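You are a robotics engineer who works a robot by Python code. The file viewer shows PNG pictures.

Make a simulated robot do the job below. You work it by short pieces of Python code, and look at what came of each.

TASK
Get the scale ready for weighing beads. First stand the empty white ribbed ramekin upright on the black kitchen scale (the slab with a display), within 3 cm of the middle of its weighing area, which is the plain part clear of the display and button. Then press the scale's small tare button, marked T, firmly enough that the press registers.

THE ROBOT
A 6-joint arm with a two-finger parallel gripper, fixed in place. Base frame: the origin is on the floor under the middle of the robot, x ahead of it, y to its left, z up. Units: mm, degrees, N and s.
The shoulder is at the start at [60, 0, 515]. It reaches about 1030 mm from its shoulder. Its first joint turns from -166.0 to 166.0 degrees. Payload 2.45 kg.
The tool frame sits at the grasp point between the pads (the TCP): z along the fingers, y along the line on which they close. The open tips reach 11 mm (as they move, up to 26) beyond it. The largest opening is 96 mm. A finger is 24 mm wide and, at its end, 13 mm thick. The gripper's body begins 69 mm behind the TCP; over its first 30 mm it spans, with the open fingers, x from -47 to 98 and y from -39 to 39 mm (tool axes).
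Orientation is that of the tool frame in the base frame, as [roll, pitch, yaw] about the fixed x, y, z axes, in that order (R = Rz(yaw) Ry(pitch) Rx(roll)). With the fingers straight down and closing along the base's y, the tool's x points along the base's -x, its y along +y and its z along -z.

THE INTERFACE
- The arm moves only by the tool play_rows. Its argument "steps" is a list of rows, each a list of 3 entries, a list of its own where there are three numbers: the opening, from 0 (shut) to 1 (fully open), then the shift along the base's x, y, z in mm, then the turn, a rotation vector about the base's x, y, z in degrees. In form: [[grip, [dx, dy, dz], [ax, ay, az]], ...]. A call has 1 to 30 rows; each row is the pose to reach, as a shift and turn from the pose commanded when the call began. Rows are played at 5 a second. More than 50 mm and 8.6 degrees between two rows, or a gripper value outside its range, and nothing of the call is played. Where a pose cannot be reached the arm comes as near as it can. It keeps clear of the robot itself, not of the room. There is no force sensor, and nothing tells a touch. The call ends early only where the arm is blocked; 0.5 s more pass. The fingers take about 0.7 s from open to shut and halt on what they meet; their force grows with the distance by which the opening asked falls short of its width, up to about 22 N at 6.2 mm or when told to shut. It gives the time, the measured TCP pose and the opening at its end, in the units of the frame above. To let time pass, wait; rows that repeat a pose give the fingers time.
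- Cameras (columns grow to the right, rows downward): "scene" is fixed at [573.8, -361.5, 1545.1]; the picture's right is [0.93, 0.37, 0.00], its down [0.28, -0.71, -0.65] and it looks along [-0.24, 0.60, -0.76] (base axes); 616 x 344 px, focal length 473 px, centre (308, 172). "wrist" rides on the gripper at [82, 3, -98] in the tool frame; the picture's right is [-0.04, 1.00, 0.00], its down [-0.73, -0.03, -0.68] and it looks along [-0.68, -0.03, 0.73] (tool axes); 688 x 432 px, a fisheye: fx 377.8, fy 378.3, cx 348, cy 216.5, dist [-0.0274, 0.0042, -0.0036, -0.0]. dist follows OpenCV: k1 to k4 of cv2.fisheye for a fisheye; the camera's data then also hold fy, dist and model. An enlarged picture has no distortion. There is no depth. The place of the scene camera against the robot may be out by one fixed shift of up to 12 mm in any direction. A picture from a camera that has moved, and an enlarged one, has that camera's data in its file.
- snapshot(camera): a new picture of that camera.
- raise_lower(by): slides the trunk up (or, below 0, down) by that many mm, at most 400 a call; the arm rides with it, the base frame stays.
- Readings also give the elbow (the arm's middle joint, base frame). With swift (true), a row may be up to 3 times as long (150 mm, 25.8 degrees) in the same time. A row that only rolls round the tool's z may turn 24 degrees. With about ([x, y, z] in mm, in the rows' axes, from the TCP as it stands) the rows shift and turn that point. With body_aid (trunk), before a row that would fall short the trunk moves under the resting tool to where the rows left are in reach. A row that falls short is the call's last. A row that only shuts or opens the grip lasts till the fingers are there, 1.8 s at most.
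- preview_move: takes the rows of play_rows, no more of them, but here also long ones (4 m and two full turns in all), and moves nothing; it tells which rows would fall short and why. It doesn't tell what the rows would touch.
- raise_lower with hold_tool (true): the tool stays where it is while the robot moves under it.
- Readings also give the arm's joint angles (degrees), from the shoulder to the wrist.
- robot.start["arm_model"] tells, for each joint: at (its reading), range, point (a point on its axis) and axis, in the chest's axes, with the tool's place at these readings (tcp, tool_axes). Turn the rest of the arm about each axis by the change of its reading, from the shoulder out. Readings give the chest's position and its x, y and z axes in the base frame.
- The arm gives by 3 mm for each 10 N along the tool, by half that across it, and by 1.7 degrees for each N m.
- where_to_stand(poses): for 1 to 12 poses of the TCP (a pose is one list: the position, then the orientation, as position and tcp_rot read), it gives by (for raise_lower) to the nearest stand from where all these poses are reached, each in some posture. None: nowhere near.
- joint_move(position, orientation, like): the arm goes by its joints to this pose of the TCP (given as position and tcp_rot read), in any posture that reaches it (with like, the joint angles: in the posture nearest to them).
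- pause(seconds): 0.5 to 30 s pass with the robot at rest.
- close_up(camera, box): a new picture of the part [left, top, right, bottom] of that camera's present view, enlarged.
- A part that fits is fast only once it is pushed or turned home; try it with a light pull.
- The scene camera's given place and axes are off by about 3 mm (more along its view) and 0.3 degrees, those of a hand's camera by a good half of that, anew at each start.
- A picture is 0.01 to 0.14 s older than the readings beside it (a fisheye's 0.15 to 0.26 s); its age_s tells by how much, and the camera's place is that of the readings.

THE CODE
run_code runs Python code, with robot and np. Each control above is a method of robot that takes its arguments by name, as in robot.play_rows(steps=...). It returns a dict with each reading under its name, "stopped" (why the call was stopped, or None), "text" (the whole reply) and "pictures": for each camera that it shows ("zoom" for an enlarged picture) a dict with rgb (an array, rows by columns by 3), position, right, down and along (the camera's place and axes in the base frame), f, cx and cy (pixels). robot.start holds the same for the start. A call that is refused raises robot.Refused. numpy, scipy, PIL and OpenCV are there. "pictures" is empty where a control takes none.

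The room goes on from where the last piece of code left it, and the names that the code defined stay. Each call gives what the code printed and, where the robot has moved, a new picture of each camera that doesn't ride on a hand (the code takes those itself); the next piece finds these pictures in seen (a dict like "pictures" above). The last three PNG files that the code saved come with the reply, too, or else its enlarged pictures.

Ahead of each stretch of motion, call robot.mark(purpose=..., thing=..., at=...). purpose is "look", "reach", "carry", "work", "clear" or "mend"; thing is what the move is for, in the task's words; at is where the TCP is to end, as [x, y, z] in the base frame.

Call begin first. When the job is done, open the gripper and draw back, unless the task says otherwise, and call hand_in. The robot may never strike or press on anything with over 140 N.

Request:
begin()

```text
The code runs in /workdir/runs/start0.
t: 0.0
position: [360.9, 56.0, 847.7]
tcp_rot: [180.0, 0.0, 179.9]
width: 96.1
joint angles: [-10.5, -12.8, 0.0, 87.5, 0.0, 105.3, 10.5]
elbow: [10.2, -11.6, 928.9]
trunk travel left (down, up): [-50.0, 100.0]
chest position: [0.2, -0.5, 515.7]
chest axes: [[1.0, 0.0, 0.0], [0.0, 1.0, -0.0001], [0.0, 0.0001, 1.0]]
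at 0 s; pictures: scene
```

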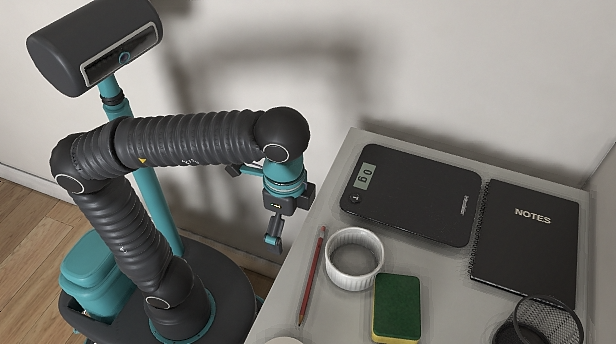

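```python
print(robot.start.keys())
print(robot.start['arm_model'])
from PIL import Image
def save(p,n,s=1):
    im=Image.fromarray(p['rgb'])
    if s!=1: im=im.resize((int(im.width*s),int(im.height*s)),Image.LANCZOS)
    im.save(n)
S0=robot.start['pictures']['scene']
print({k:v for k,v in S0.items() if k!='rgb'})
z1=robot.close_up(camera='scene',box=[320,130,500,260])['pictures']['zoom']
z2=robot.close_up(camera='scene',box=[300,210,420,310])['pictures']['zoom']
w=robot.snapshot(camera='wrist')['pictures']['wrist']
for p in (z1,z2,w): print(p['rgb'].shape,{k:v for k,v in p.items() if k!='rgb'})
save(z1,'z1.png');save(z2,'z2.png');save(w,'w.png')
```

```text
dict_keys(['stopped', 'text', 't', 'position', 'tcp_rot', 'width', 'joint angles', 'elbow', 'trunk travel left (down, up)', 'chest position', 'chest axes', 'pictures', 'arm_model'])
{'at': [-10.54, -12.79, 0.0, 87.52, 0.0, 105.28, 10.54], 'range': [[-164.0, 164.0], [-84.0, 118.0], [0.0, 0.0], [2.0, 147.0], [-164.0, 164.0], [-115.0, 115.0], [-172.0, 172.0]], 'point': [[60.0, 0.0, -174.9], [60.0, 0.0, 0.1], [32.8, -5.1, 121.8], [7.8, -9.8, 414.6], [114.0, 10.0, 485.6], [361.7, 56.0, 554.4], [361.7, 56.0, 484.4]], 'axis': [[0.0, 0.0001, -1.0], [-0.1829, 0.9831, 0.0001], [0.0, 0.0, 0.0], [-0.1829, 0.9831, 0.0001], [0.9484, 0.1764, 0.2634], [-0.1829, 0.9831, 0.0], [-0.0001, 0.0, -1.0]], 'slides': [False, False, False, False, False, False, False], 'tcp': [361.6, 56.0, 332.8], 'tool_axes': [[-1.0, 0.0, 0.0001], [0.0, 1.0, 0.0], [-0.0001, 0.0, -1.0]]}
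{'position': array([ 573.8, -361.5, 1545.1]), 'right': array([0.928 , 0.3725, 0.    ]), 'down': array([ 0.2834, -0.706 , -0.649 ]), 'along': array([-0.2418,  0.6023, -0.7608]), 'f': 472.6, 'cx': 308.0, 'cy': 172.0, 'age_s': 0.027}
(344, 616, 3) {'position': array([ 573.8, -361.5, 1545.1]), 'right': array([0.928 , 0.3725, 0.    ]), 'down': array([ 0.2834, -0.706 , -0.649 ]), 'along': array([-0.2418,  0.6023, -0.7608]), 'f': 1250.5, 'cx': 38.1, 'cy': 111.1, 'age_s': 0.027}
(344, 616, 3) {'position': array([ 573.8, -361.5, 1545.1]), 'right': array([0.928 , 0.3725, 0.    ]), 'down': array([ 0.2834, -0.706 , -0.649 ]), 'along': array([-0.2418,  0.6023, -0.7608]), 'f': 1625.6, 'cx': 129.1, 'cy': -130.7, 'age_s': 0.027}
(432, 688, 3) {'position': array([280.8,  60.2, 945.2]), 'right': array([3.870e-02, 9.993e-01, 5.000e-04]), 'down': array([ 0.7333, -0.0288,  0.6792]), 'along': array([ 0.6787, -0.0259, -0.7339]), 'f': 377.8, 'cx': 348.0, 'cy': 216.5, 'fy': 378.3, 'dist': array([-0.0274,  0.0042, -0.0036, -0.    ]), 'model': 'fisheye', 'age_s': 0.17}
at 0 s; pictures: z1.png, z2.png, w.png
```

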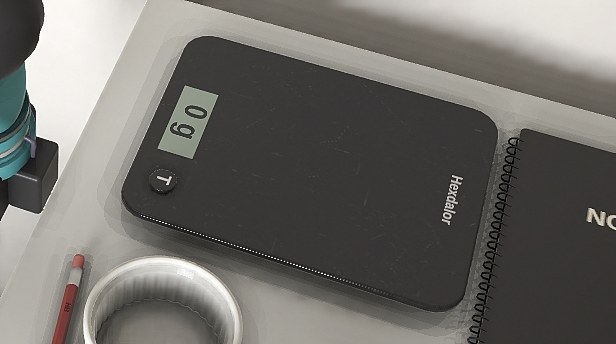

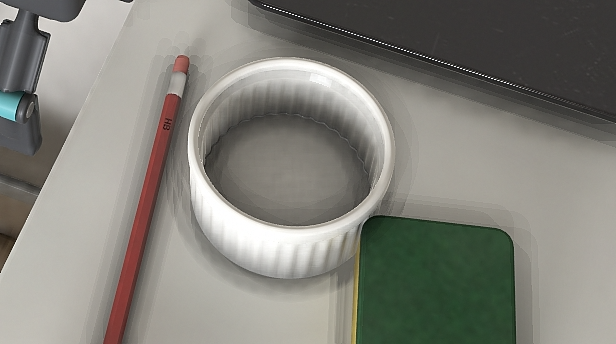

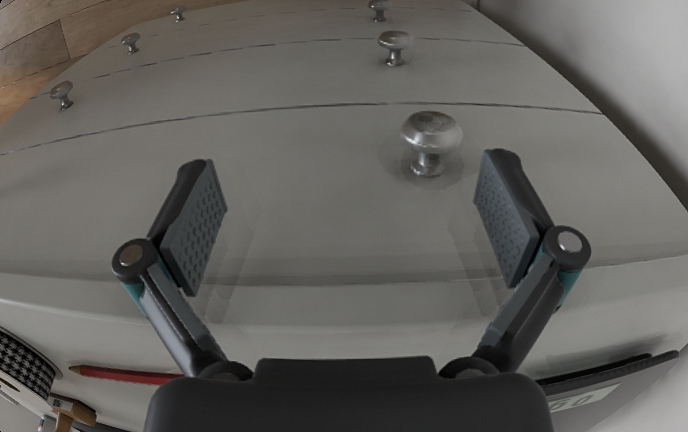

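```python
import cv2
from scipy.spatial.transform import Rotation as Rot
def ray(p,u,v):
    if p.get('model')=='fisheye':
        K=np.array([[p['f'],0,p['cx']],[0,p['fy'],p['cy']],[0,0,1]])
        xd=(u-p['cx'])/p['f'];yd=(v-p['cy'])/p['fy'];td=np.hypot(xd,yd);k=p['dist'];t=td
        for i in range(30):
            t=td/(1+k[0]*t**2+k[1]*t**4+k[2]*t**6+k[3]*t**8)
        d=np.array([xd/td*np.sin(t),yd/td*np.sin(t),np.cos(t)])
    else:
        d=np.array([(u-p['cx'])/p['f'],(v-p['cy'])/p['f'],1.])
    D=d[0]*p['right']+d[1]*p['down']+d[2]*p['along']
    return np.array(p['position']),D/np.linalg.norm(D)
def proj(p,X):
    X=np.atleast_2d(X)-p['position']
    x=X@p['right'];y=X@p['down'];z=X@p['along']
    if p.get('model')=='fisheye':
        r=np.hypot(x,y);t=np.arctan2(r,z);k=p['dist']
        td=t*(1+k[0]*t**2+k[1]*t**4+k[2]*t**6+k[3]*t**8)
        return np.c_[p['cx']+p['f']*td*x/r,p['cy']+p['fy']*td*y/r]
    return np.c_[p['cx']+p['f']*x/z,p['cy']+p['f']*y/z]
def onz(p,u,v,z):
    o,d=ray(p,u,v);return o+d*(z-o[2])/d[2]
def tri(*obs):
    A=np.zeros((3,3));b=np.zeros(3);R=[]
    for p,u,v in obs:
        o,d=ray(p,u,v);M=np.eye(3)-np.outer(d,d);A+=M;b+=M@o;R.append((M,o))
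    X=np.linalg.solve(A,b)
    return X.round(1),[round(np.linalg.norm(M@(X-o)),1) for M,o in R]
W0=w
za=robot.close_up(camera='wrist',box=[500,330,688,432])['pictures']['zoom']
zb=robot.close_up(camera='wrist',box=[0,310,200,432])['pictures']['zoom']
zc=robot.close_up(camera='scene',box=[220,200,440,344])['pictures']['zoom']
for p in (za,zb,zc): print(p['rgb'].shape,{k:v for k,v in p.items() if k!='rgb'})
save(za,'z1.png',1.5);save(zb,'z2.png',1.5);save(zc,'z3.png',1.5)
```

```text
(688, 688, 3) {'position': array([280.8,  60.2, 945.2]), 'right': array([3.870e-02, 9.993e-01, 5.000e-04]), 'down': array([ 0.7333, -0.0288,  0.6792]), 'along': array([ 0.6787, -0.0259, -0.7339]), 'f': 561.8, 'cx': -249.4, 'cy': -45.7, 'age_s': 0.17}
(688, 688, 3) {'position': array([280.8,  60.2, 945.2]), 'right': array([3.870e-02, 9.993e-01, 5.000e-04]), 'down': array([ 0.7333, -0.0288,  0.6792]), 'along': array([ 0.6787, -0.0259, -0.7339]), 'f': 366.6, 'cx': 786.1, 'cy': -98.4, 'age_s': 0.17}
(344, 616, 3) {'position': array([ 573.8, -361.5, 1545.1]), 'right': array([0.928 , 0.3725, 0.    ]), 'down': array([ 0.2834, -0.706 , -0.649 ]), 'along': array([-0.2418,  0.6023, -0.7608]), 'f': 1128.9, 'cx': 255.4, 'cy': -66.9, 'age_s': 0.027}
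at 0 s; pictures: z1.png, z2.png, z3.png
```

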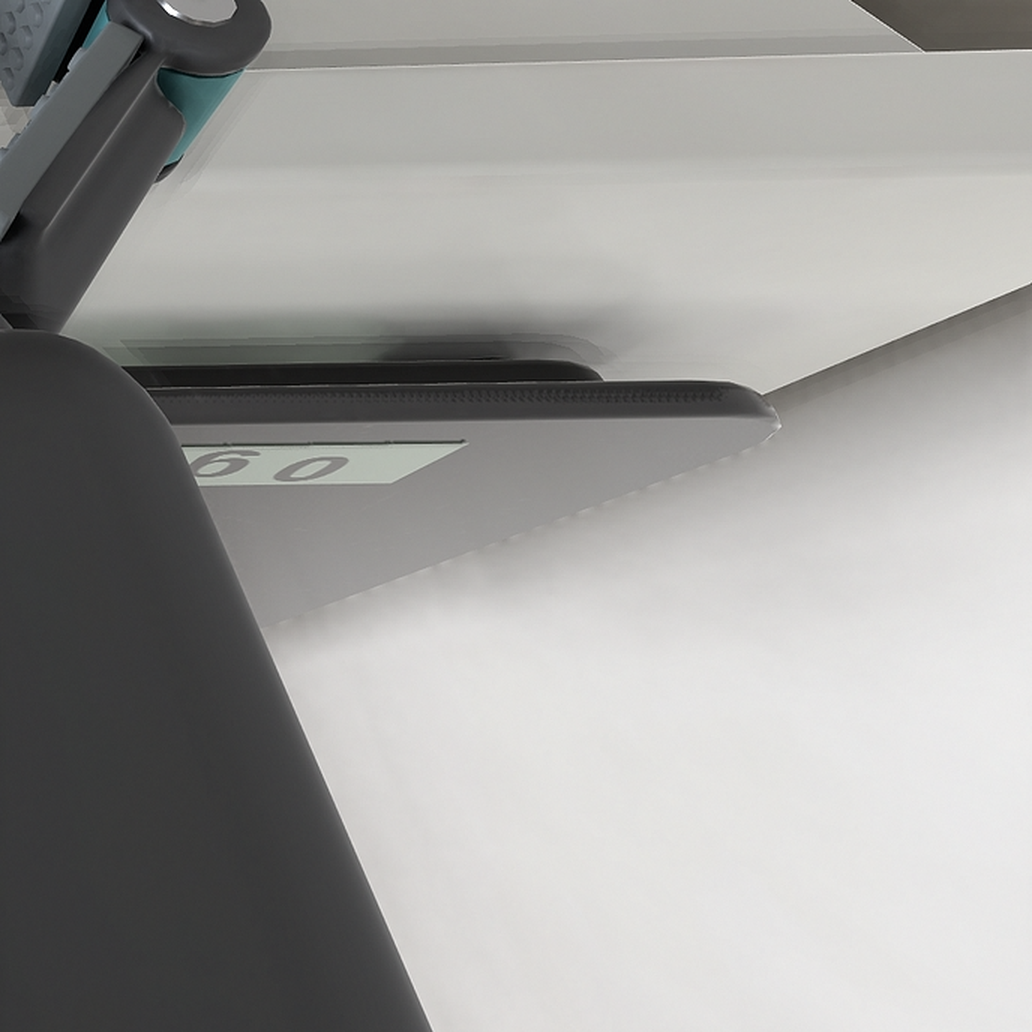

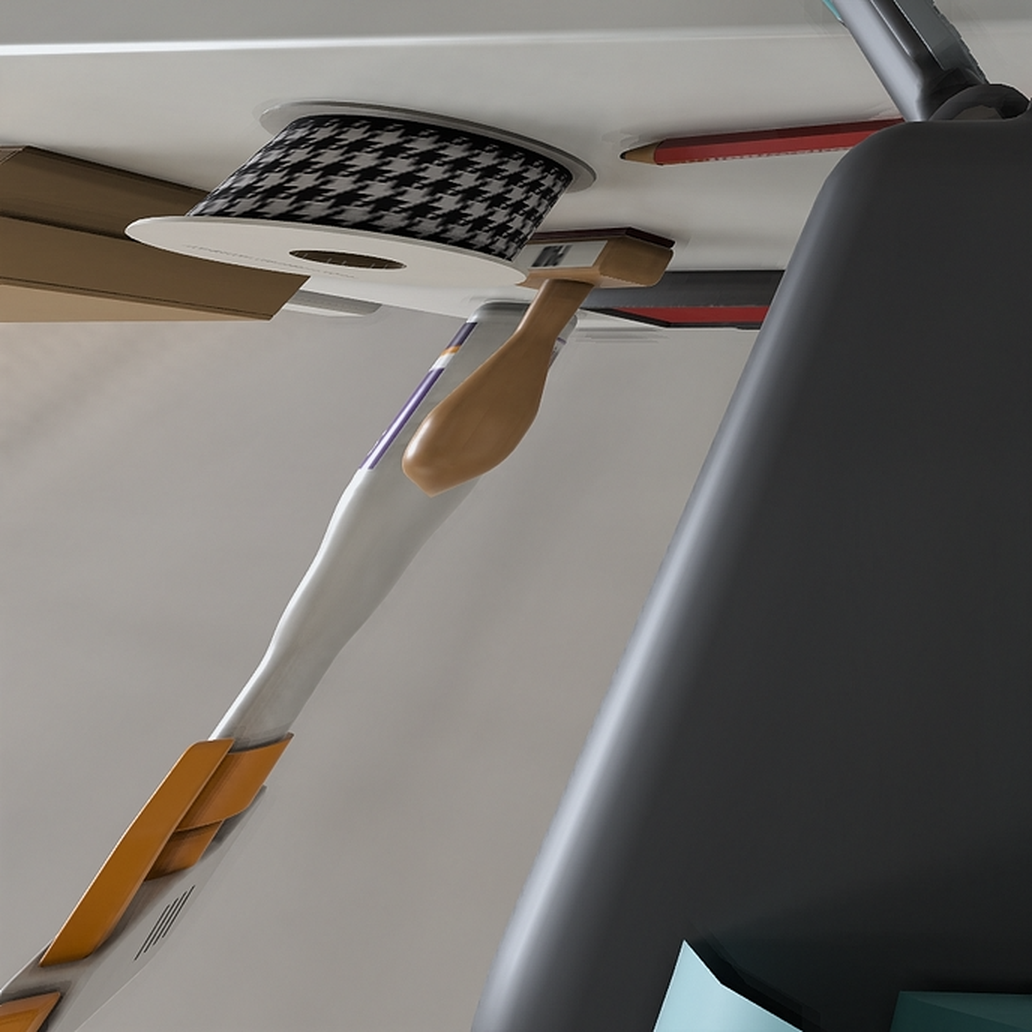

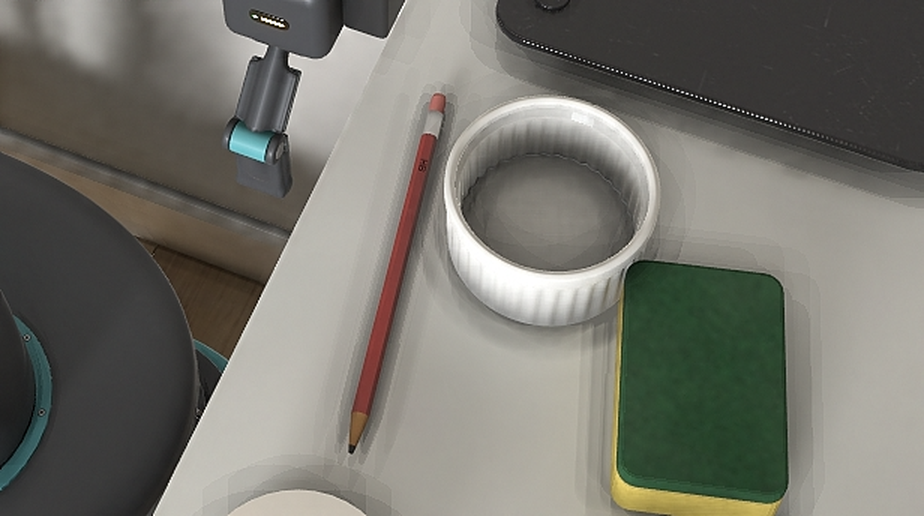

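```python
print(tri((zb,621/1.5,155/1.5),(zc,351/1.5,453/1.5)))
print(tri((za,468/1.5,441/1.5),(z1,184,86)))
print(tri((za,395/1.5,483/1.5),(z1,218,95)))
zd=robot.close_up(camera='scene',box=[330,155,400,215])['pictures']['zoom']
ze=robot.close_up(camera='scene',box=[310,220,400,300])['pictures']['zoom']
zf=robot.close_up(camera='scene',box=[400,150,616,344])['pictures']['zoom']
save(zd,'z1.png',2);save(ze,'z2.png',2);save(zf,'z3.png',2)
```

```text
(array([ 458.7, -116. ,  884.7]), [np.float64(2.7), np.float64(2.7)])
(array([454.7, 205.9, 898.3]), [np.float64(2.7), np.float64(2.7)])
(array([478.8, 206.4, 898.8]), [np.float64(2.6), np.float64(2.6)])
at 0 s; pictures: z1.png, z2.png, z3.png
```

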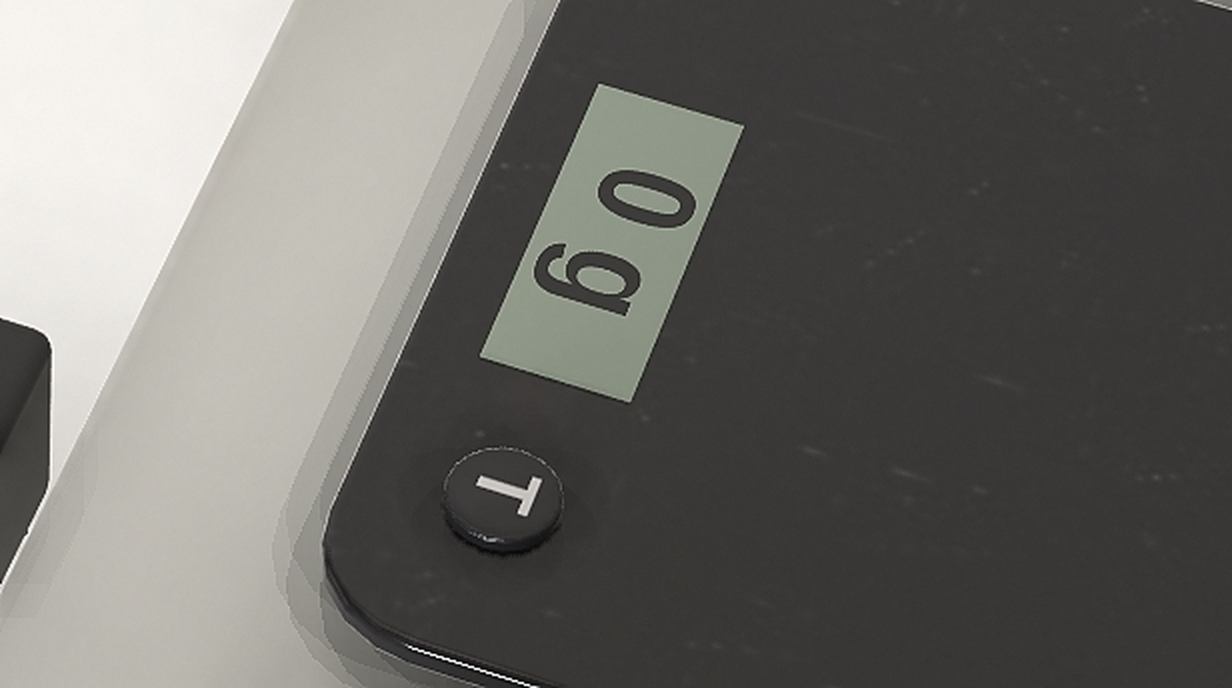

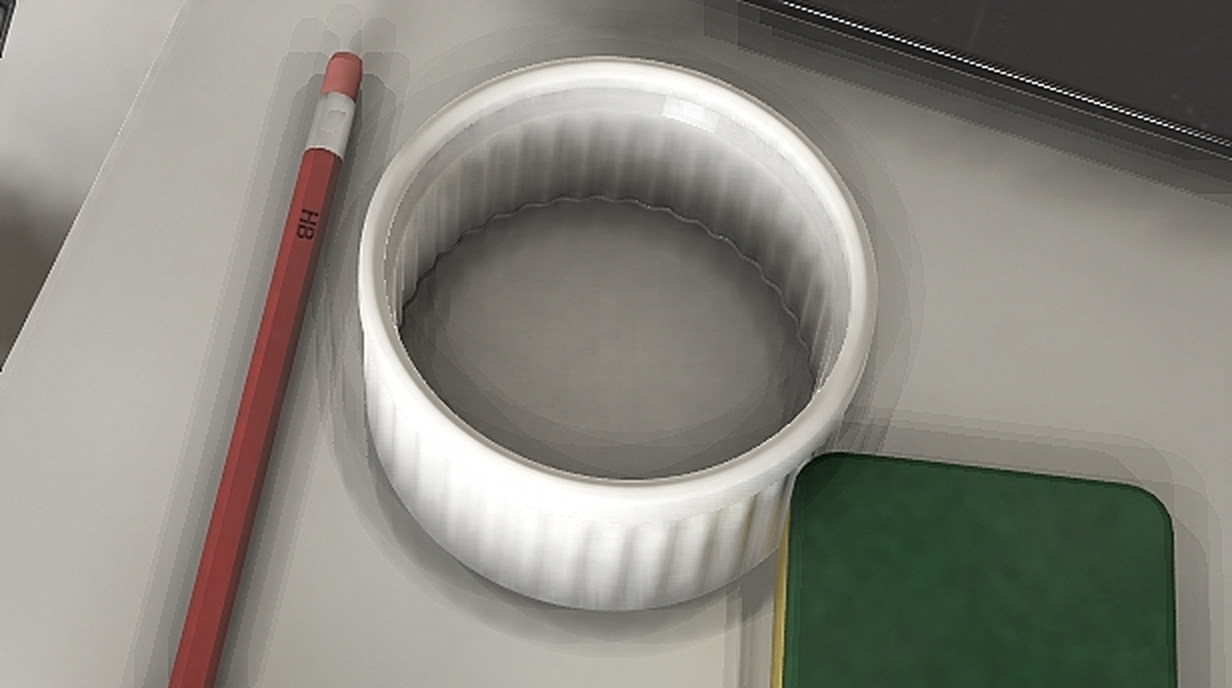

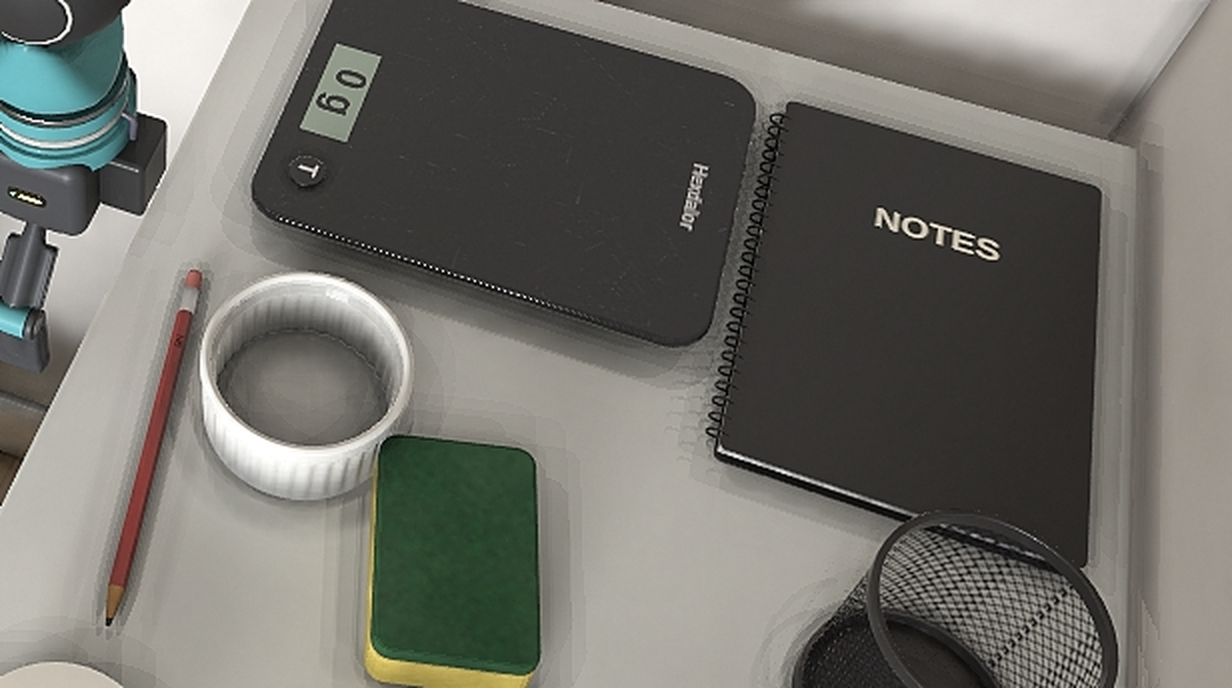

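```python
def fitc(P):
    P=np.array(P)[:,:2];A=np.c_[2*P,np.ones(len(P))];s=np.linalg.lstsq(A,(P**2).sum(1),rcond=None)[0]
    r=np.sqrt(s[2]+s[0]**2+s[1]**2);return s[:2].round(1),round(r,1),np.std(np.linalg.norm(P-s[:2],axis=1)).round(2)
rim=[(360,280),(375,200),(440,112),(520,70),(610,56),(700,70),(790,122),(855,200),(877,290),(860,380)]
for z in (915,920,925,930): print(z,fitc([onz(ze,u/2,v/2,z) for u,v in rim]))
inner=[(400,335),(440,405),(520,459),(630,480),(720,465),(790,420),(825,375)]
for z in (915,920,925,930): print('in',z,fitc([onz(ze,u/2,v/2,z) for u,v in inner]))
bot=[(380,475),(420,535),(500,588),(610,611),(700,598),(770,565)]
for z in (880,884): print('bot',z,fitc([onz(ze,u/2,v/2,z) for u,v in bot]))
print('button',onz(zd,504/2,495/2,901))
for n,(u,v) in dict(d1=(598,84),d2=(744,126),d3=(631,402),d4=(480,356)).items(): print(n,onz(zd,u/2,v/2,898.5))
for n,(u,v) in dict(a=(185,52),b=(124,185),c=(140,212),d=(430,303),e=(465,290),f=(498,135),g=(480,110),h=(215,36)).items(): print(n,onz(z1,u,v,898.5))
print('sponge',[onz(zf,u/2,v/2,910).round() for u,v in [(380,437),(537,450),(540,672),(368,650)]])
print('pencil',[onz(zf,u/2,v/2,884).round() for u,v in [(194,272),(108,625)]])
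print('edge',[onz(S0,u,v,880).round() for u,v in [(351,127),(247,340),(589,192)]])
print('notebook',[onz(zf,u/2,v/2,890).round() for u,v in [(788,102),(1100,188),(1088,565),(718,450)]])
print(proj(S0,[[360.9,56,847.7],[360.9,56-54,847.7-11]]), proj(zc,[[360.9,56-48-13,847.7-11],[360.9-12,56-48-13,847.7-11],[360.9+12,56-48-13,847.7-11]])*1.5)
zg=robot.close_up(camera='scene',box=[235,170,325,260])['pictures']['zoom']
save(zg,'z1.png',2)
```

```text
915 (array([500.7,  15.6]), np.float64(45.9), np.float64(0.27))
920 (array([501.3,  12.6]), np.float64(45.6), np.float64(0.26))
925 (array([501.9,   9.6]), np.float64(45.2), np.float64(0.26))
930 (array([502.5,   6.6]), np.float64(44.8), np.float64(0.26))
in 915 (array([500. ,  14.5]), np.float64(40.7), np.float64(0.26))
in 920 (array([500.6,  11.6]), np.float64(40.4), np.float64(0.26))
in 925 (array([501.2,   8.6]), np.float64(40.0), np.float64(0.26))
in 930 (array([501.8,   5.6]), np.float64(39.7), np.float64(0.25))
bot 880 (array([500.9,  12.7]), np.float64(45.6), np.float64(0.29))
bot 884 (array([501.3,  10.4]), np.float64(45.3), np.float64(0.29))
button [465.98942165 123.91682428 901.        ]
d1 [453.7753894  209.79971242 898.5       ]
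d2 [477.94859698 209.90267625 898.5       ]
d3 [477.93455923 149.86864481 898.5       ]
d4 [453.82872362 149.84398202 898.5       ]
a [444.34421056 240.19791566 898.5       ]
b [443.28679335 112.77043038 898.5       ]
c [459.84293588  96.26636917 898.5       ]
d [643.33052426  97.44886718 898.5       ]
e [661.32231461 114.53263723 898.5       ]
f [661.53183909 245.45970779 898.5       ]
g [646.84896312 263.26296293 898.5       ]
h [459.54974592 263.21680276 898.5       ]
sponge [array([540.,  -5., 910.]), array([603.,  13., 910.]), array([625., -79., 910.]), array([562., -95., 910.])]
pencil [array([432.,  60., 884.]), array([ 460., -114.,  884.])]
edge [array([398., 308., 880.]), array([ 399., -158.,  880.]), array([845., 308., 880.])]
notebook [array([677., 265., 890.]), array([825., 266., 890.]), array([826.,  58., 890.]), array([676.,  54., 890.])]
[[284.15659525 227.29405109]
 [271.69956579 255.37398526]] [[246.86864365 210.34131138]
 [224.02126706 202.09895718]
 [269.88129064 218.64328805]]
at 0 s; pictures: z1.png
```

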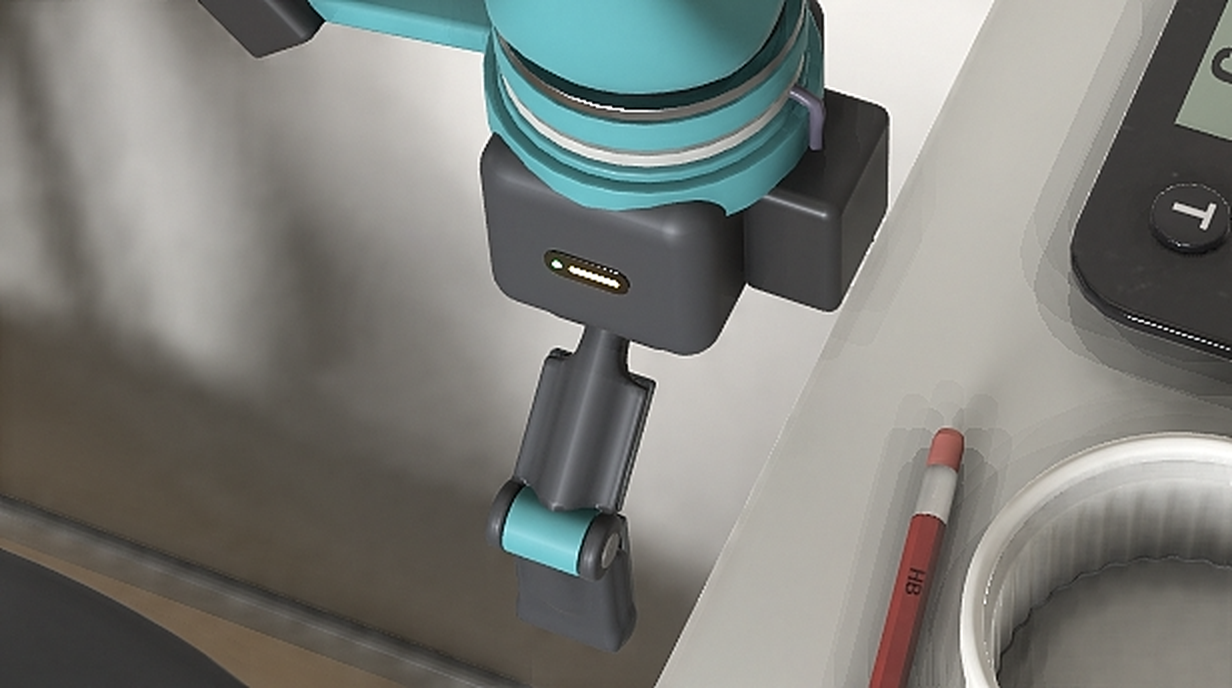

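```python
R0=Rot.from_euler('xyz',[180,0,180],degrees=True)
def ori(tilt,yaw=0):
    return Rot.from_euler('z',yaw,degrees=True)*Rot.from_euler('y',-tilt,degrees=True)*R0
def eul(R): return [float(a) for a in R.as_euler('xyz',degrees=True)]
for t in (0,10,20,30):
    for name,ps in dict(pickL=[[501,55,925],[501,55,985]],placeL=[[570,223,945],[570,223,975]],pickR=[[501,-31,925],[501,-31,985]],placeR=[[570,137,945],[570,137,975]],btn=[[466,124,920],[466,124,975]]).items():
        try:
            r=robot.where_to_stand(poses=[p+eul(ori(t)) for p in ps])
            print(t,name,r['text'])
        except Exception as e: print(t,name,e)
```

```text
0 pickL by: None
0 placeL by: None
0 pickR by: None
0 placeR by: None
0 btn by: None
10 pickL by: None
10 placeL by: None
10 pickR by: None
10 placeR by: None
10 btn by: None
20 pickL by: None
20 placeL by: None
20 pickR by: None
20 placeR by: None
20 btn by: 0.0
30 pickL by: 0.0
30 placeL by: None
30 pickR by: 0.0
30 placeR by: None
30 btn by: 0.0
at 0 s; pictures: scene
```

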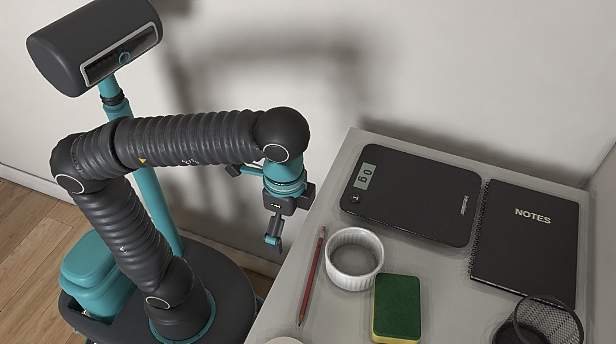

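```python
from scipy.optimize import least_squares
AM=robot.start['arm_model'];q0=np.array(AM['at']);idx=[0,1,3,4,5,6]
lo=np.array(AM['range'])[idx,0];hi=np.array(AM['range'])[idx,1]
def fk(q6,trunk=0):
    R=np.eye(3);t=np.zeros(3);pts=[]
    for k,i in enumerate(idx):
        a=np.array(AM['axis'][i]);a=a/np.linalg.norm(a);p=np.array(AM['point'][i])
        pts.append(R@p+t)
        Ri=Rot.from_rotvec(a*np.radians(q6[k]-q0[i])).as_matrix()
        t=R@(p-Ri@p)+t;R=R@Ri
    off=np.array([0.2,-0.5,515.7+trunk])
    return R@np.array(AM['tcp'])+t+off, R@np.array(AM['tool_axes']).T, np.array(pts)+off
def ik(P,R,trunk=0,q=None):
    q=q0[idx] if q is None else q
    def f(q):
        p,M,_=fk(q,trunk);return np.r_[p-P,300*Rot.from_matrix(M@R.as_matrix().T).as_rotvec()]
    s=least_squares(f,q,bounds=(lo,hi));return s.x.round(1),np.linalg.norm(s.fun).round(1)
for tr in (0,100):
  for t in (0,10,20,25,30,40):
    print(tr,t,[(n,)+tuple(map(lambda a:a.tolist(),ik(np.array(p),ori(t),tr))) for n,p in dict(pick=[501,-31,985],place=[570,137,975],btn=[466,124,950]).items()])
```

```text
0 0 [('pick', [3.9, 8.5, 48.3, -0.0, 115.0, -3.9], 59.0), ('place', [-15.1, 19.4, 36.1, -0.0, 115.0, 15.1], 72.6), ('btn', [-17.1, 6.7, 53.7, -0.0, 115.0, 17.1], 33.0)]
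0 10 [('pick', [4.3, 9.8, 42.3, 0.9, 115.0, -3.9], 21.5), ('place', [-16.3, 21.4, 29.2, -3.3, 115.0, 14.5], 38.3), ('btn', [-18.7, 6.8, 50.0, -3.5, 113.7, 17.1], 0.0)]
0 20 [('pick', [4.8, 6.9, 44.9, 1.7, 108.3, -3.9], 0.0), ('place', [-17.6, 24.2, 20.8, -6.6, 115.0, 13.7], 5.7), ('btn', [-20.7, 0.0, 60.0, -7.1, 101.1, 18.2], 0.0)]
0 25 [('pick', [5.0, 2.7, 51.6, 2.1, 100.7, -4.1], 0.0), ('place', [-18.3, 18.7, 31.0, -7.9, 106.3, 14.4], 0.0), ('btn', [-21.8, -3.1, 64.8, -9.0, 94.9, 19.1], 0.0)]
0 30 [('pick', [5.3, -1.0, 57.7, 2.6, 93.4, -4.4], 0.0), ('place', [-19.0, 12.9, 41.8, -9.4, 96.6, 15.5], 0.0), ('btn', [-22.9, -6.2, 69.5, -11.2, 88.7, 20.3], 0.0)]
0 40 [('pick', [5.8, -7.7, 68.7, 3.8, 79.2, -5.2], 0.0), ('place', [-20.5, 4.6, 57.0, -13.2, 80.4, 18.2], 0.0), ('btn', [-25.3, -11.8, 78.5, -16.4, 76.6, 23.8], 0.0)]
100 0 [('pick', [3.9, 8.8, 58.3, -0.0, 112.8, -3.9], 0.0), ('place', [-15.1, 22.1, 41.7, -0.0, 115.0, 15.1], 8.5), ('btn', [-17.1, 3.6, 70.6, -0.0, 105.8, 17.1], 0.0)]
100 10 [('pick', [4.3, 2.6, 66.6, 0.8, 100.8, -4.1], 0.0), ('place', [-16.3, 16.2, 50.4, -2.9, 103.7, 15.4], 0.0), ('btn', [-18.7, -1.9, 77.3, -3.2, 95.1, 18.2], 0.0)]
100 20 [('pick', [4.8, -3.5, 75.0, 1.6, 88.6, -4.5], 0.0), ('place', [-17.6, 9.1, 61.9, -5.9, 89.9, 16.6], 0.0), ('btn', [-20.7, -7.2, 84.3, -7.0, 84.1, 20.3], 0.0)]
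100 25 [('pick', [5.0, -6.4, 79.1, 2.1, 82.4, -4.8], 0.0), ('place', [-18.3, 5.9, 67.1, -7.7, 83.2, 17.6], 0.0), ('btn', [-21.8, -9.8, 87.9, -9.2, 78.6, 21.7], 0.0)]
100 30 [('pick', [5.3, -9.2, 83.2, 2.7, 76.1, -5.2], 0.0), ('place', [-19.0, 3.0, 72.1, -9.7, 76.5, 18.9], 0.0), ('btn', [-22.9, -12.3, 91.5, -11.7, 73.1, 23.5], 0.0)]
100 40 [('pick', [5.8, -14.4, 91.3, 4.2, 63.3, -6.3], 0.0), ('place', [-20.5, -2.4, 81.5, -14.6, 63.5, 22.6], 0.0), ('btn', [-25.3, -17.0, 98.8, -18.1, 62.2, 28.6], 0.0)]
at 0 s; pictures: none, as the robot has not moved
```

```python
P0=np.array(robot.start['position'])
for t,p in [(0,[466,124,930]),(10,[466,124,930]),(20,[570,137,975]),(30,[570,137,975]),(30,[570,137,945]),(40,[570,137,975])]:
    r=robot.preview_move(steps=[[0.4,[0,0,0],[0,0,0]],[0.4,(np.array(p)-P0).tolist(),[0,-t,0]]])
    print(t,p,r['text'])
```

```text
0 [466, 124, 930] would fall short: row 2 (row 2: joint 5 at its end (1 is at the shoulder); short by 39.0 mm and 0.0 degrees; the last pose is in reach with the trunk moved by 50.0 mm; with body_aid the robot looks for a place from which the rows are in reach)
10 [466, 124, 930] every row is in reach
20 [570, 137, 975] would fall short: row 2 (row 2: joint 5 at its end (1 is at the shoulder); short by 12.0 mm and 1.0 degrees; the last pose is in reach with the trunk moved by 50.0 mm; with body_aid the robot looks for a place from which the rows are in reach)
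30 [570, 137, 975] every row is in reach
30 [570, 137, 945] every row is in reach
40 [570, 137, 975] every row is in reach
at 0 s; pictures: scene
```

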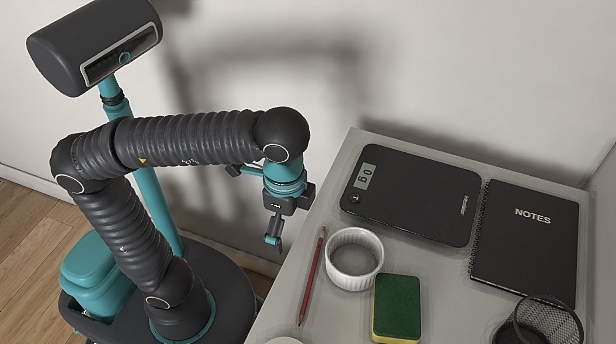

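```python
robot.mark(purpose='reach',thing='white ribbed ramekin',at=[361,56,948])
r=robot.raise_lower(by=100)
print(r['text'])
W1=robot.snapshot(camera='wrist')['pictures']['wrist']
save(W1,'w.png',2)
print({k:v for k,v in W1.items() if k!='rgb'})
```

```text
t: 1.8
position: [359.5, 57.1, 946.3]
tcp_rot: [180.0, 0.0, 179.9]
width: 96.1
joint angles: [-10.6, -12.8, 0.0, 87.6, 0.0, 105.2, 10.6]
elbow: [8.1, -9.2, 1028.4]
trunk travel left (down, up): [-150.0, 0.0]
chest position: [-0.5, -1.1, 615.2]
chest axes: [[1.0, 0.0, 0.0], [0.0, 1.0, -0.0001], [0.0, 0.0001, 1.0]]
{'position': array([ 279.8,   59.2, 1045. ]), 'right': array([ 0.0409,  0.9992, -0.0015]), 'down': array([ 0.7345, -0.0292,  0.678 ]), 'along': array([ 0.6774, -0.0288, -0.7351]), 'f': 377.8, 'cx': 348.0, 'cy': 216.5, 'fy': 378.3, 'dist': array([-0.0274,  0.0042, -0.0036, -0.    ]), 'model': 'fisheye', 'age_s': 0.17}
at 2 s; pictures: scene, w.png
```

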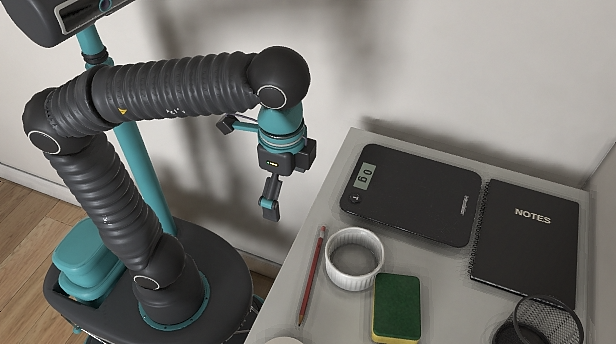

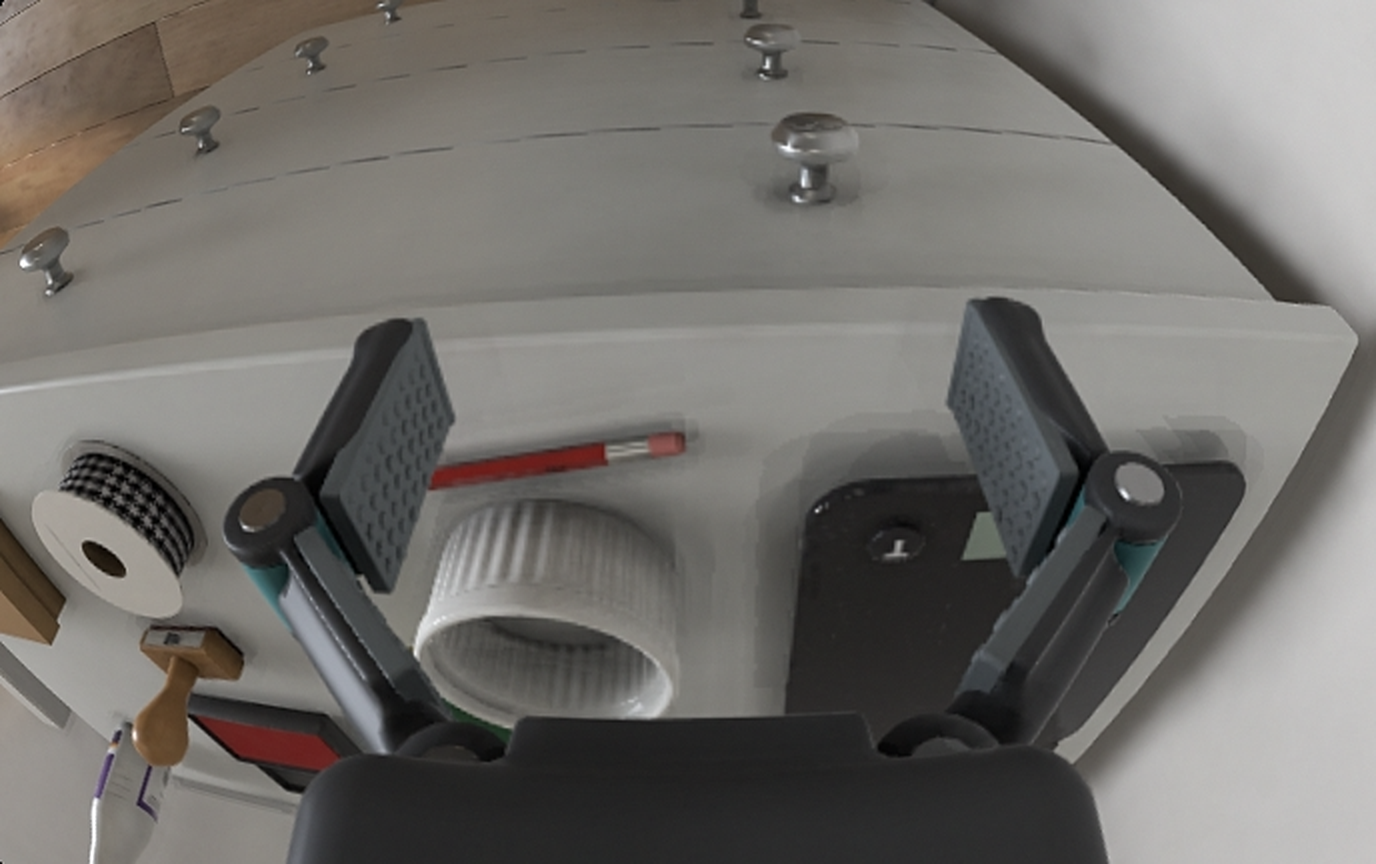

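```python
wa=robot.close_up(camera='wrist',box=[195,205,355,365])['pictures']['zoom']
wb=robot.close_up(camera='wrist',box=[395,215,515,315])['pictures']['zoom']
save(wa,'z1.png',1.5);save(wb,'z2.png',1.5)
for p in (wa,wb): print(p['rgb'].shape,{k:v for k,v in p.items() if k!='rgb'})
print('stamp top',tri((W1,160/2,750/2),(zb,430/1.5,470/1.5)))
print('spool',tri((W1,104/2,559/2),(zb,347/1.5,260/1.5)))
print('tall',onz(W1,130/2,730/2,880),onz(zb,520/1.5,310/1.5,880))
```

```text
(688, 688, 3) {'position': array([ 279.8,   59.2, 1045. ]), 'right': array([ 0.0409,  0.9992, -0.0015]), 'down': array([ 0.7345, -0.0292,  0.678 ]), 'along': array([ 0.6774, -0.0288, -0.7351]), 'f': 1437.8, 'cx': 659.6, 'cy': 47.1, 'age_s': 0.17}
(688, 688, 3) {'position': array([ 279.8,   59.2, 1045. ]), 'right': array([ 0.0409,  0.9992, -0.0015]), 'down': array([ 0.7345, -0.0292,  0.678 ]), 'along': array([ 0.6774, -0.0288, -0.7351]), 'f': 1887.2, 'cx': -236.2, 'cy': 76.2, 'age_s': 0.17}
stamp top (array([ 562.3, -212.6,  950.8]), [np.float64(2.1), np.float64(2.1)])
spool (array([ 467.7, -192. ,  907.9]), [np.float64(1.0), np.float64(1.0)])
tall [ 745.43596337 -426.63033073  880.        ] [ 759.31022289 -420.30180098  880.        ]
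at 2 s; pictures: z1.png, z2.png
```

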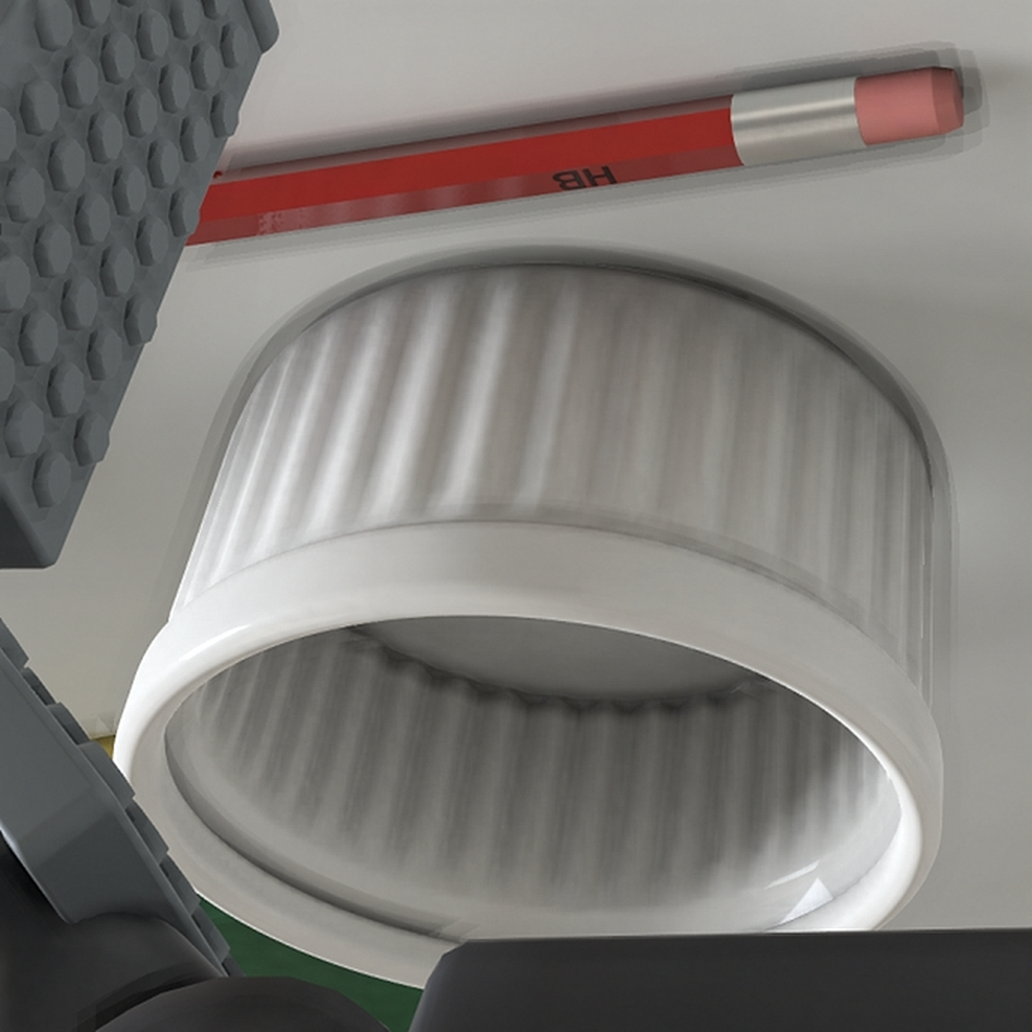

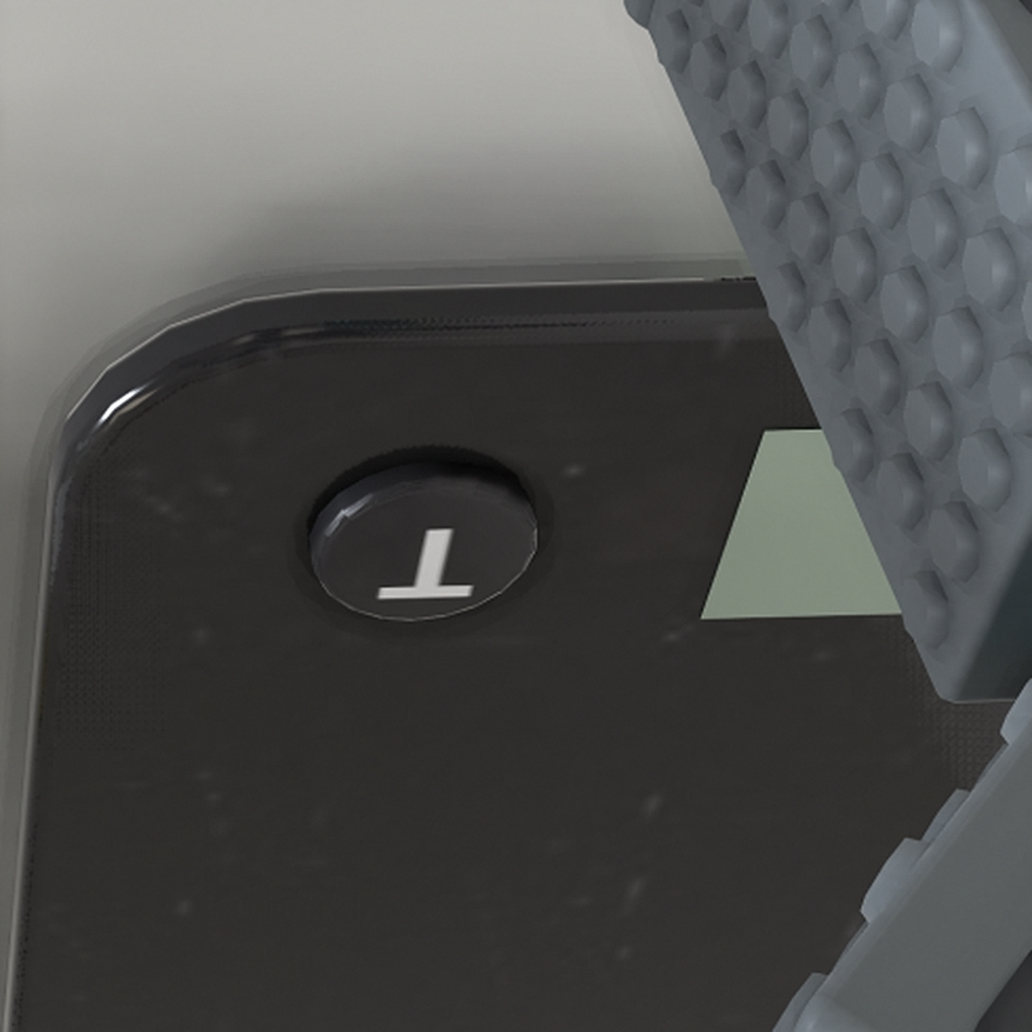

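```python
F=dict(Tfoot=[(wb,438/1.5,530/1.5),(zd,478/2,481/2)],
 Ta=[(wb,378/1.5,594/1.5),(zd,523/2,515/2)],Tb=[(wb,472/1.5,591/1.5),(zd,537/2,478/2)],
 d4=[(wb,765/1.5,431/1.5),(zd,480/2,356/2)],d3=[(wb,701/1.5,619/1.5),(zd,631/2,402/2)],
 d1=[(za,468/1.5,441/1.5),(zd,598/2,84/2)],d2=[(za,395/1.5,483/1.5),(zd,744/2,126/2)],
 tip=[(zb,621/1.5,155/1.5),(zc,351/1.5,453/1.5)],HB=[(wa,585/1.5,178/1.5),(ze,307/2,224/2)])
for k,o in F.items(): print(k,tri(*o))
def isscene(p): return p['position'][2]>1500
def sh(p,s):
    if not isscene(p): return p
    q=dict(p);q['position']=p['position']+s;return q
def res(s,F):
    out=[]
    for k,o in F.items():
        A=np.zeros((3,3));b=np.zeros(3);R=[]
        for p,u,v in o:
            oo,d=ray(sh(p,s),u,v);M=np.eye(3)-np.outer(d,d);w=(1 if isscene(p) else 4);A+=w*M;b+=w*M@oo;R.append((M,oo))
        X=np.linalg.solve(A,b)
        for M,oo in R: out+=list(M@(X-oo))
    return np.r_[out,s*0.08]
s=least_squares(res,np.zeros(3),args=(F,)).x;print('shift',s)
for k,o in F.items(): print(k,tri(*[(sh(p,s),u,v) for p,u,v in o]))
inW=[(170,720),(230,668),(330,631),(470,615),(600,627),(720,662),(820,712),(885,770)]
botW=[(300,335),(400,283),(530,264),(650,277),(780,322),(880,392)]
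for z in (920,925,930): print('inW',z,fitc([onz(wa,u/1.5,v/1.5,z) for u,v in inW]),fitc([onz(sh(ze,s),u/2,v/2,z) for u,v in inner]),fitc([onz(sh(ze,s),u/2,v/2,z) for u,v in rim]))
for z in (876,880,884): print('botW',z,fitc([onz(wa,u/1.5,v/1.5,z) for u,v in botW]),fitc([onz(sh(ze,s),u/2,v/2,z) for u,v in bot]))
```

```text
Tfoot (array([461.5, 118.4, 903. ]), [np.float64(4.1), np.float64(4.1)])
Ta (array([469.6, 114.8, 903. ]), [np.float64(4.2), np.float64(4.2)])
Tb (array([469.5, 122.4, 902.9]), [np.float64(4.0), np.float64(4.0)])
d4 (array([454. , 143.7, 899.8]), [np.float64(4.1), np.float64(4.1)])
d3 (array([478. , 143.6, 899.9]), [np.float64(4.1), np.float64(4.1)])
d1 (array([455.1, 206.4, 898.3]), [np.float64(2.9), np.float64(2.9)])
d2 (array([479.1, 206.6, 898.7]), [np.float64(2.5), np.float64(2.5)])
tip (array([ 458.7, -116. ,  884.7]), [np.float64(2.7), np.float64(2.7)])
HB (array([438.6,  14.1, 891. ]), [np.float64(4.1), np.float64(4.1)])
shift [-5.34677374 -1.7809445  -9.79285916]
Tfoot (array([458.2, 114.5, 902.6]), [np.float64(0.1), np.float64(0.1)])
Ta (array([466.3, 110.9, 902.7]), [np.float64(0.1), np.float64(0.1)])
Tb (array([466.1, 118.3, 902.6]), [np.float64(0.0), np.float64(0.0)])
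d4 (array([450.5, 139.2, 899.8]), [np.float64(0.1), np.float64(0.1)])
d3 (array([474.2, 139.2, 899.9]), [np.float64(0.1), np.float64(0.1)])
d1 (array([450.2, 199.6, 898.1]), [np.float64(0.0), np.float64(0.0)])
d2 (array([473.9, 200.1, 898.3]), [np.float64(0.4), np.float64(0.4)])
tip (array([ 457.1, -118.9,  884.1]), [np.float64(0.4), np.float64(0.4)])
HB (array([436.8,  11.1, 889.5]), [np.float64(0.3), np.float64(0.3)])
inW 920 (array([512.2,  -3.8]), np.float64(43.0), np.float64(0.26)) (array([496.4,   3.9]), np.float64(39.7), np.float64(0.25)) (array([497.1,   5. ]), np.float64(44.9), np.float64(0.26))
inW 925 (array([502.9,  -1.3]), np.float64(41.3), np.float64(0.25)) (array([497.,   1.]), np.float64(39.4), np.float64(0.25)) (array([497.7,   2. ]), np.float64(44.5), np.float64(0.26))
inW 930 (array([493.6,   1.2]), np.float64(39.6), np.float64(0.24)) (array([497.6,  -2. ]), np.float64(39.1), np.float64(0.25)) (array([498.2,  -1. ]), np.float64(44.1), np.float64(0.26))
botW 876 (array([508.1,  -2.9]), np.float64(43.9), np.float64(0.2)) (array([496.2,   7.7]), np.float64(45.2), np.float64(0.29))
botW 880 (array([502.7,  -1.4]), np.float64(42.9), np.float64(0.2)) (array([496.6,   5.4]), np.float64(44.9), np.float64(0.29))
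botW 884 (array([497.3,   0. ]), np.float64(41.8), np.float64(0.19)) (array([497.1,   3.2]), np.float64(44.6), np.float64(0.29))
at 2 s; pictures: none, as the robot has not moved
```

```python
def toolR(r): return Rot.from_euler('xyz',r['tcp_rot'],degrees=True)
# pad geometry from the wrist picture
Rt=toolR(r).as_matrix();Pt=np.array(r['position'])
for sy,pts in ((-48,[(415,320),(455,418),(385,590),(322,500)]),(48,[(972,300),(947,402),(1020,575),(1075,478)])):
    for u,v in pts:
        o,d=ray(W1,u/2,v/2);o=Rt.T@(o-Pt);d=Rt.T@d;print((o+d*(sy-o[1])/d[1]).round(1),end=' ')
    print()
from scipy.interpolate import PchipInterpolator
CMD=dict(p=np.array([360.2,56.5,947.0]),R=R0,g=1.0)
def plan(way,n,ease=True):
    # way: list of (pos, Rotation, grip); smooth path through them, n rows
    P=[CMD['p']]+[np.array(w[0],float) for w in way]
    V=[np.zeros(3)]+[(w[1]*CMD['R'].inv()).as_rotvec(degrees=True) for w in way]
    G=[CMD['g']]+[w[2] for w in way]
    d=np.r_[0,np.cumsum([max(np.linalg.norm(P[i+1]-P[i]),1e-3) for i in range(len(way))])];d/=d[-1]
    f=PchipInterpolator(d,np.c_[np.array(P)-P[0],V,G])
    t=np.arange(1,n+1)/n
    u=(0.5*t+0.5*(3*t**2-2*t**3)) if ease is True else (ease(t) if ease else t)
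    return [[float(np.clip(x[6],0,1)),x[:3].round(2).tolist(),x[3:6].round(3).tolist()] for x in f(u)]
def go(rows):
    r=robot.play_rows(steps=rows)
    CMD['p']=CMD['p']+np.array(rows[-1][1]);CMD['R']=Rot.from_rotvec(rows[-1][2],degrees=True)*CMD['R'];CMD['g']=rows[-1][0]
    print(r['text']);print('cmd',CMD['p']);return r
rows=plan([([420,26,964],ori(5),1),([490,0,966],ori(10),1)],7)
pv=robot.preview_move(steps=rows);print(pv['text'])
for p in ([499,0,914],[567,170,933],[560,170,985]): print(ik(np.array(p),ori(10),100))
robot.mark(purpose='reach',thing='white ribbed ramekin',at=[499,0,914])
r=go(rows)
W2=robot.snapshot(camera='wrist')['pictures']['wrist'];save(W2,'w.png',2)
wc=robot.close_up(camera='wrist',box=[200,60,500,360])['pictures']['zoom'];save(wc,'z1.png',1.5)
```

```text
[ 14.5 -48.    2. ] [-10.9 -48.    5.7] [ -6.2 -48.  -38.1] [ 16.5 -48.  -40.7] 
[ 9.8 48.   9.8] [-15.3  48.   11.4] [-10.3  48.  -35.1] [ 14.   48.  -37.9] 
every row is in reach
(array([-0.1, -1.7, 82.8, -0. , 89. ,  0.1]), np.float64(0.0))
(array([-20. ,  14. ,  60.5,  -3.4,  96.1,  19.4]), np.float64(0.0))
(array([-20.3,  17.5,  46.8,  -3.6, 106.3,  19. ]), np.float64(0.0))
t: 3.7
position: [491.5, 0.2, 967.2]
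tcp_rot: [179.8, 10.0, -179.8]
width: 96.1
joint angles: [0.3, -0.2, 0.0, 72.7, 0.3, 97.5, -0.4]
elbow: [97.9, 1.8, 1029.1]
joints allow a turn about the tool's z of: [170.0, -170.0]
trunk travel left (down, up): [-150.0, 0.0]
chest position: [-0.5, -1.1, 615.2]
chest axes: [[1.0, 0.0, 0.0001], [0.0, 1.0, -0.0001], [-0.0001, 0.0001, 1.0]]
cmd [490.   0. 966.]
at 4 s; pictures: scene, w.png, z1.png
```

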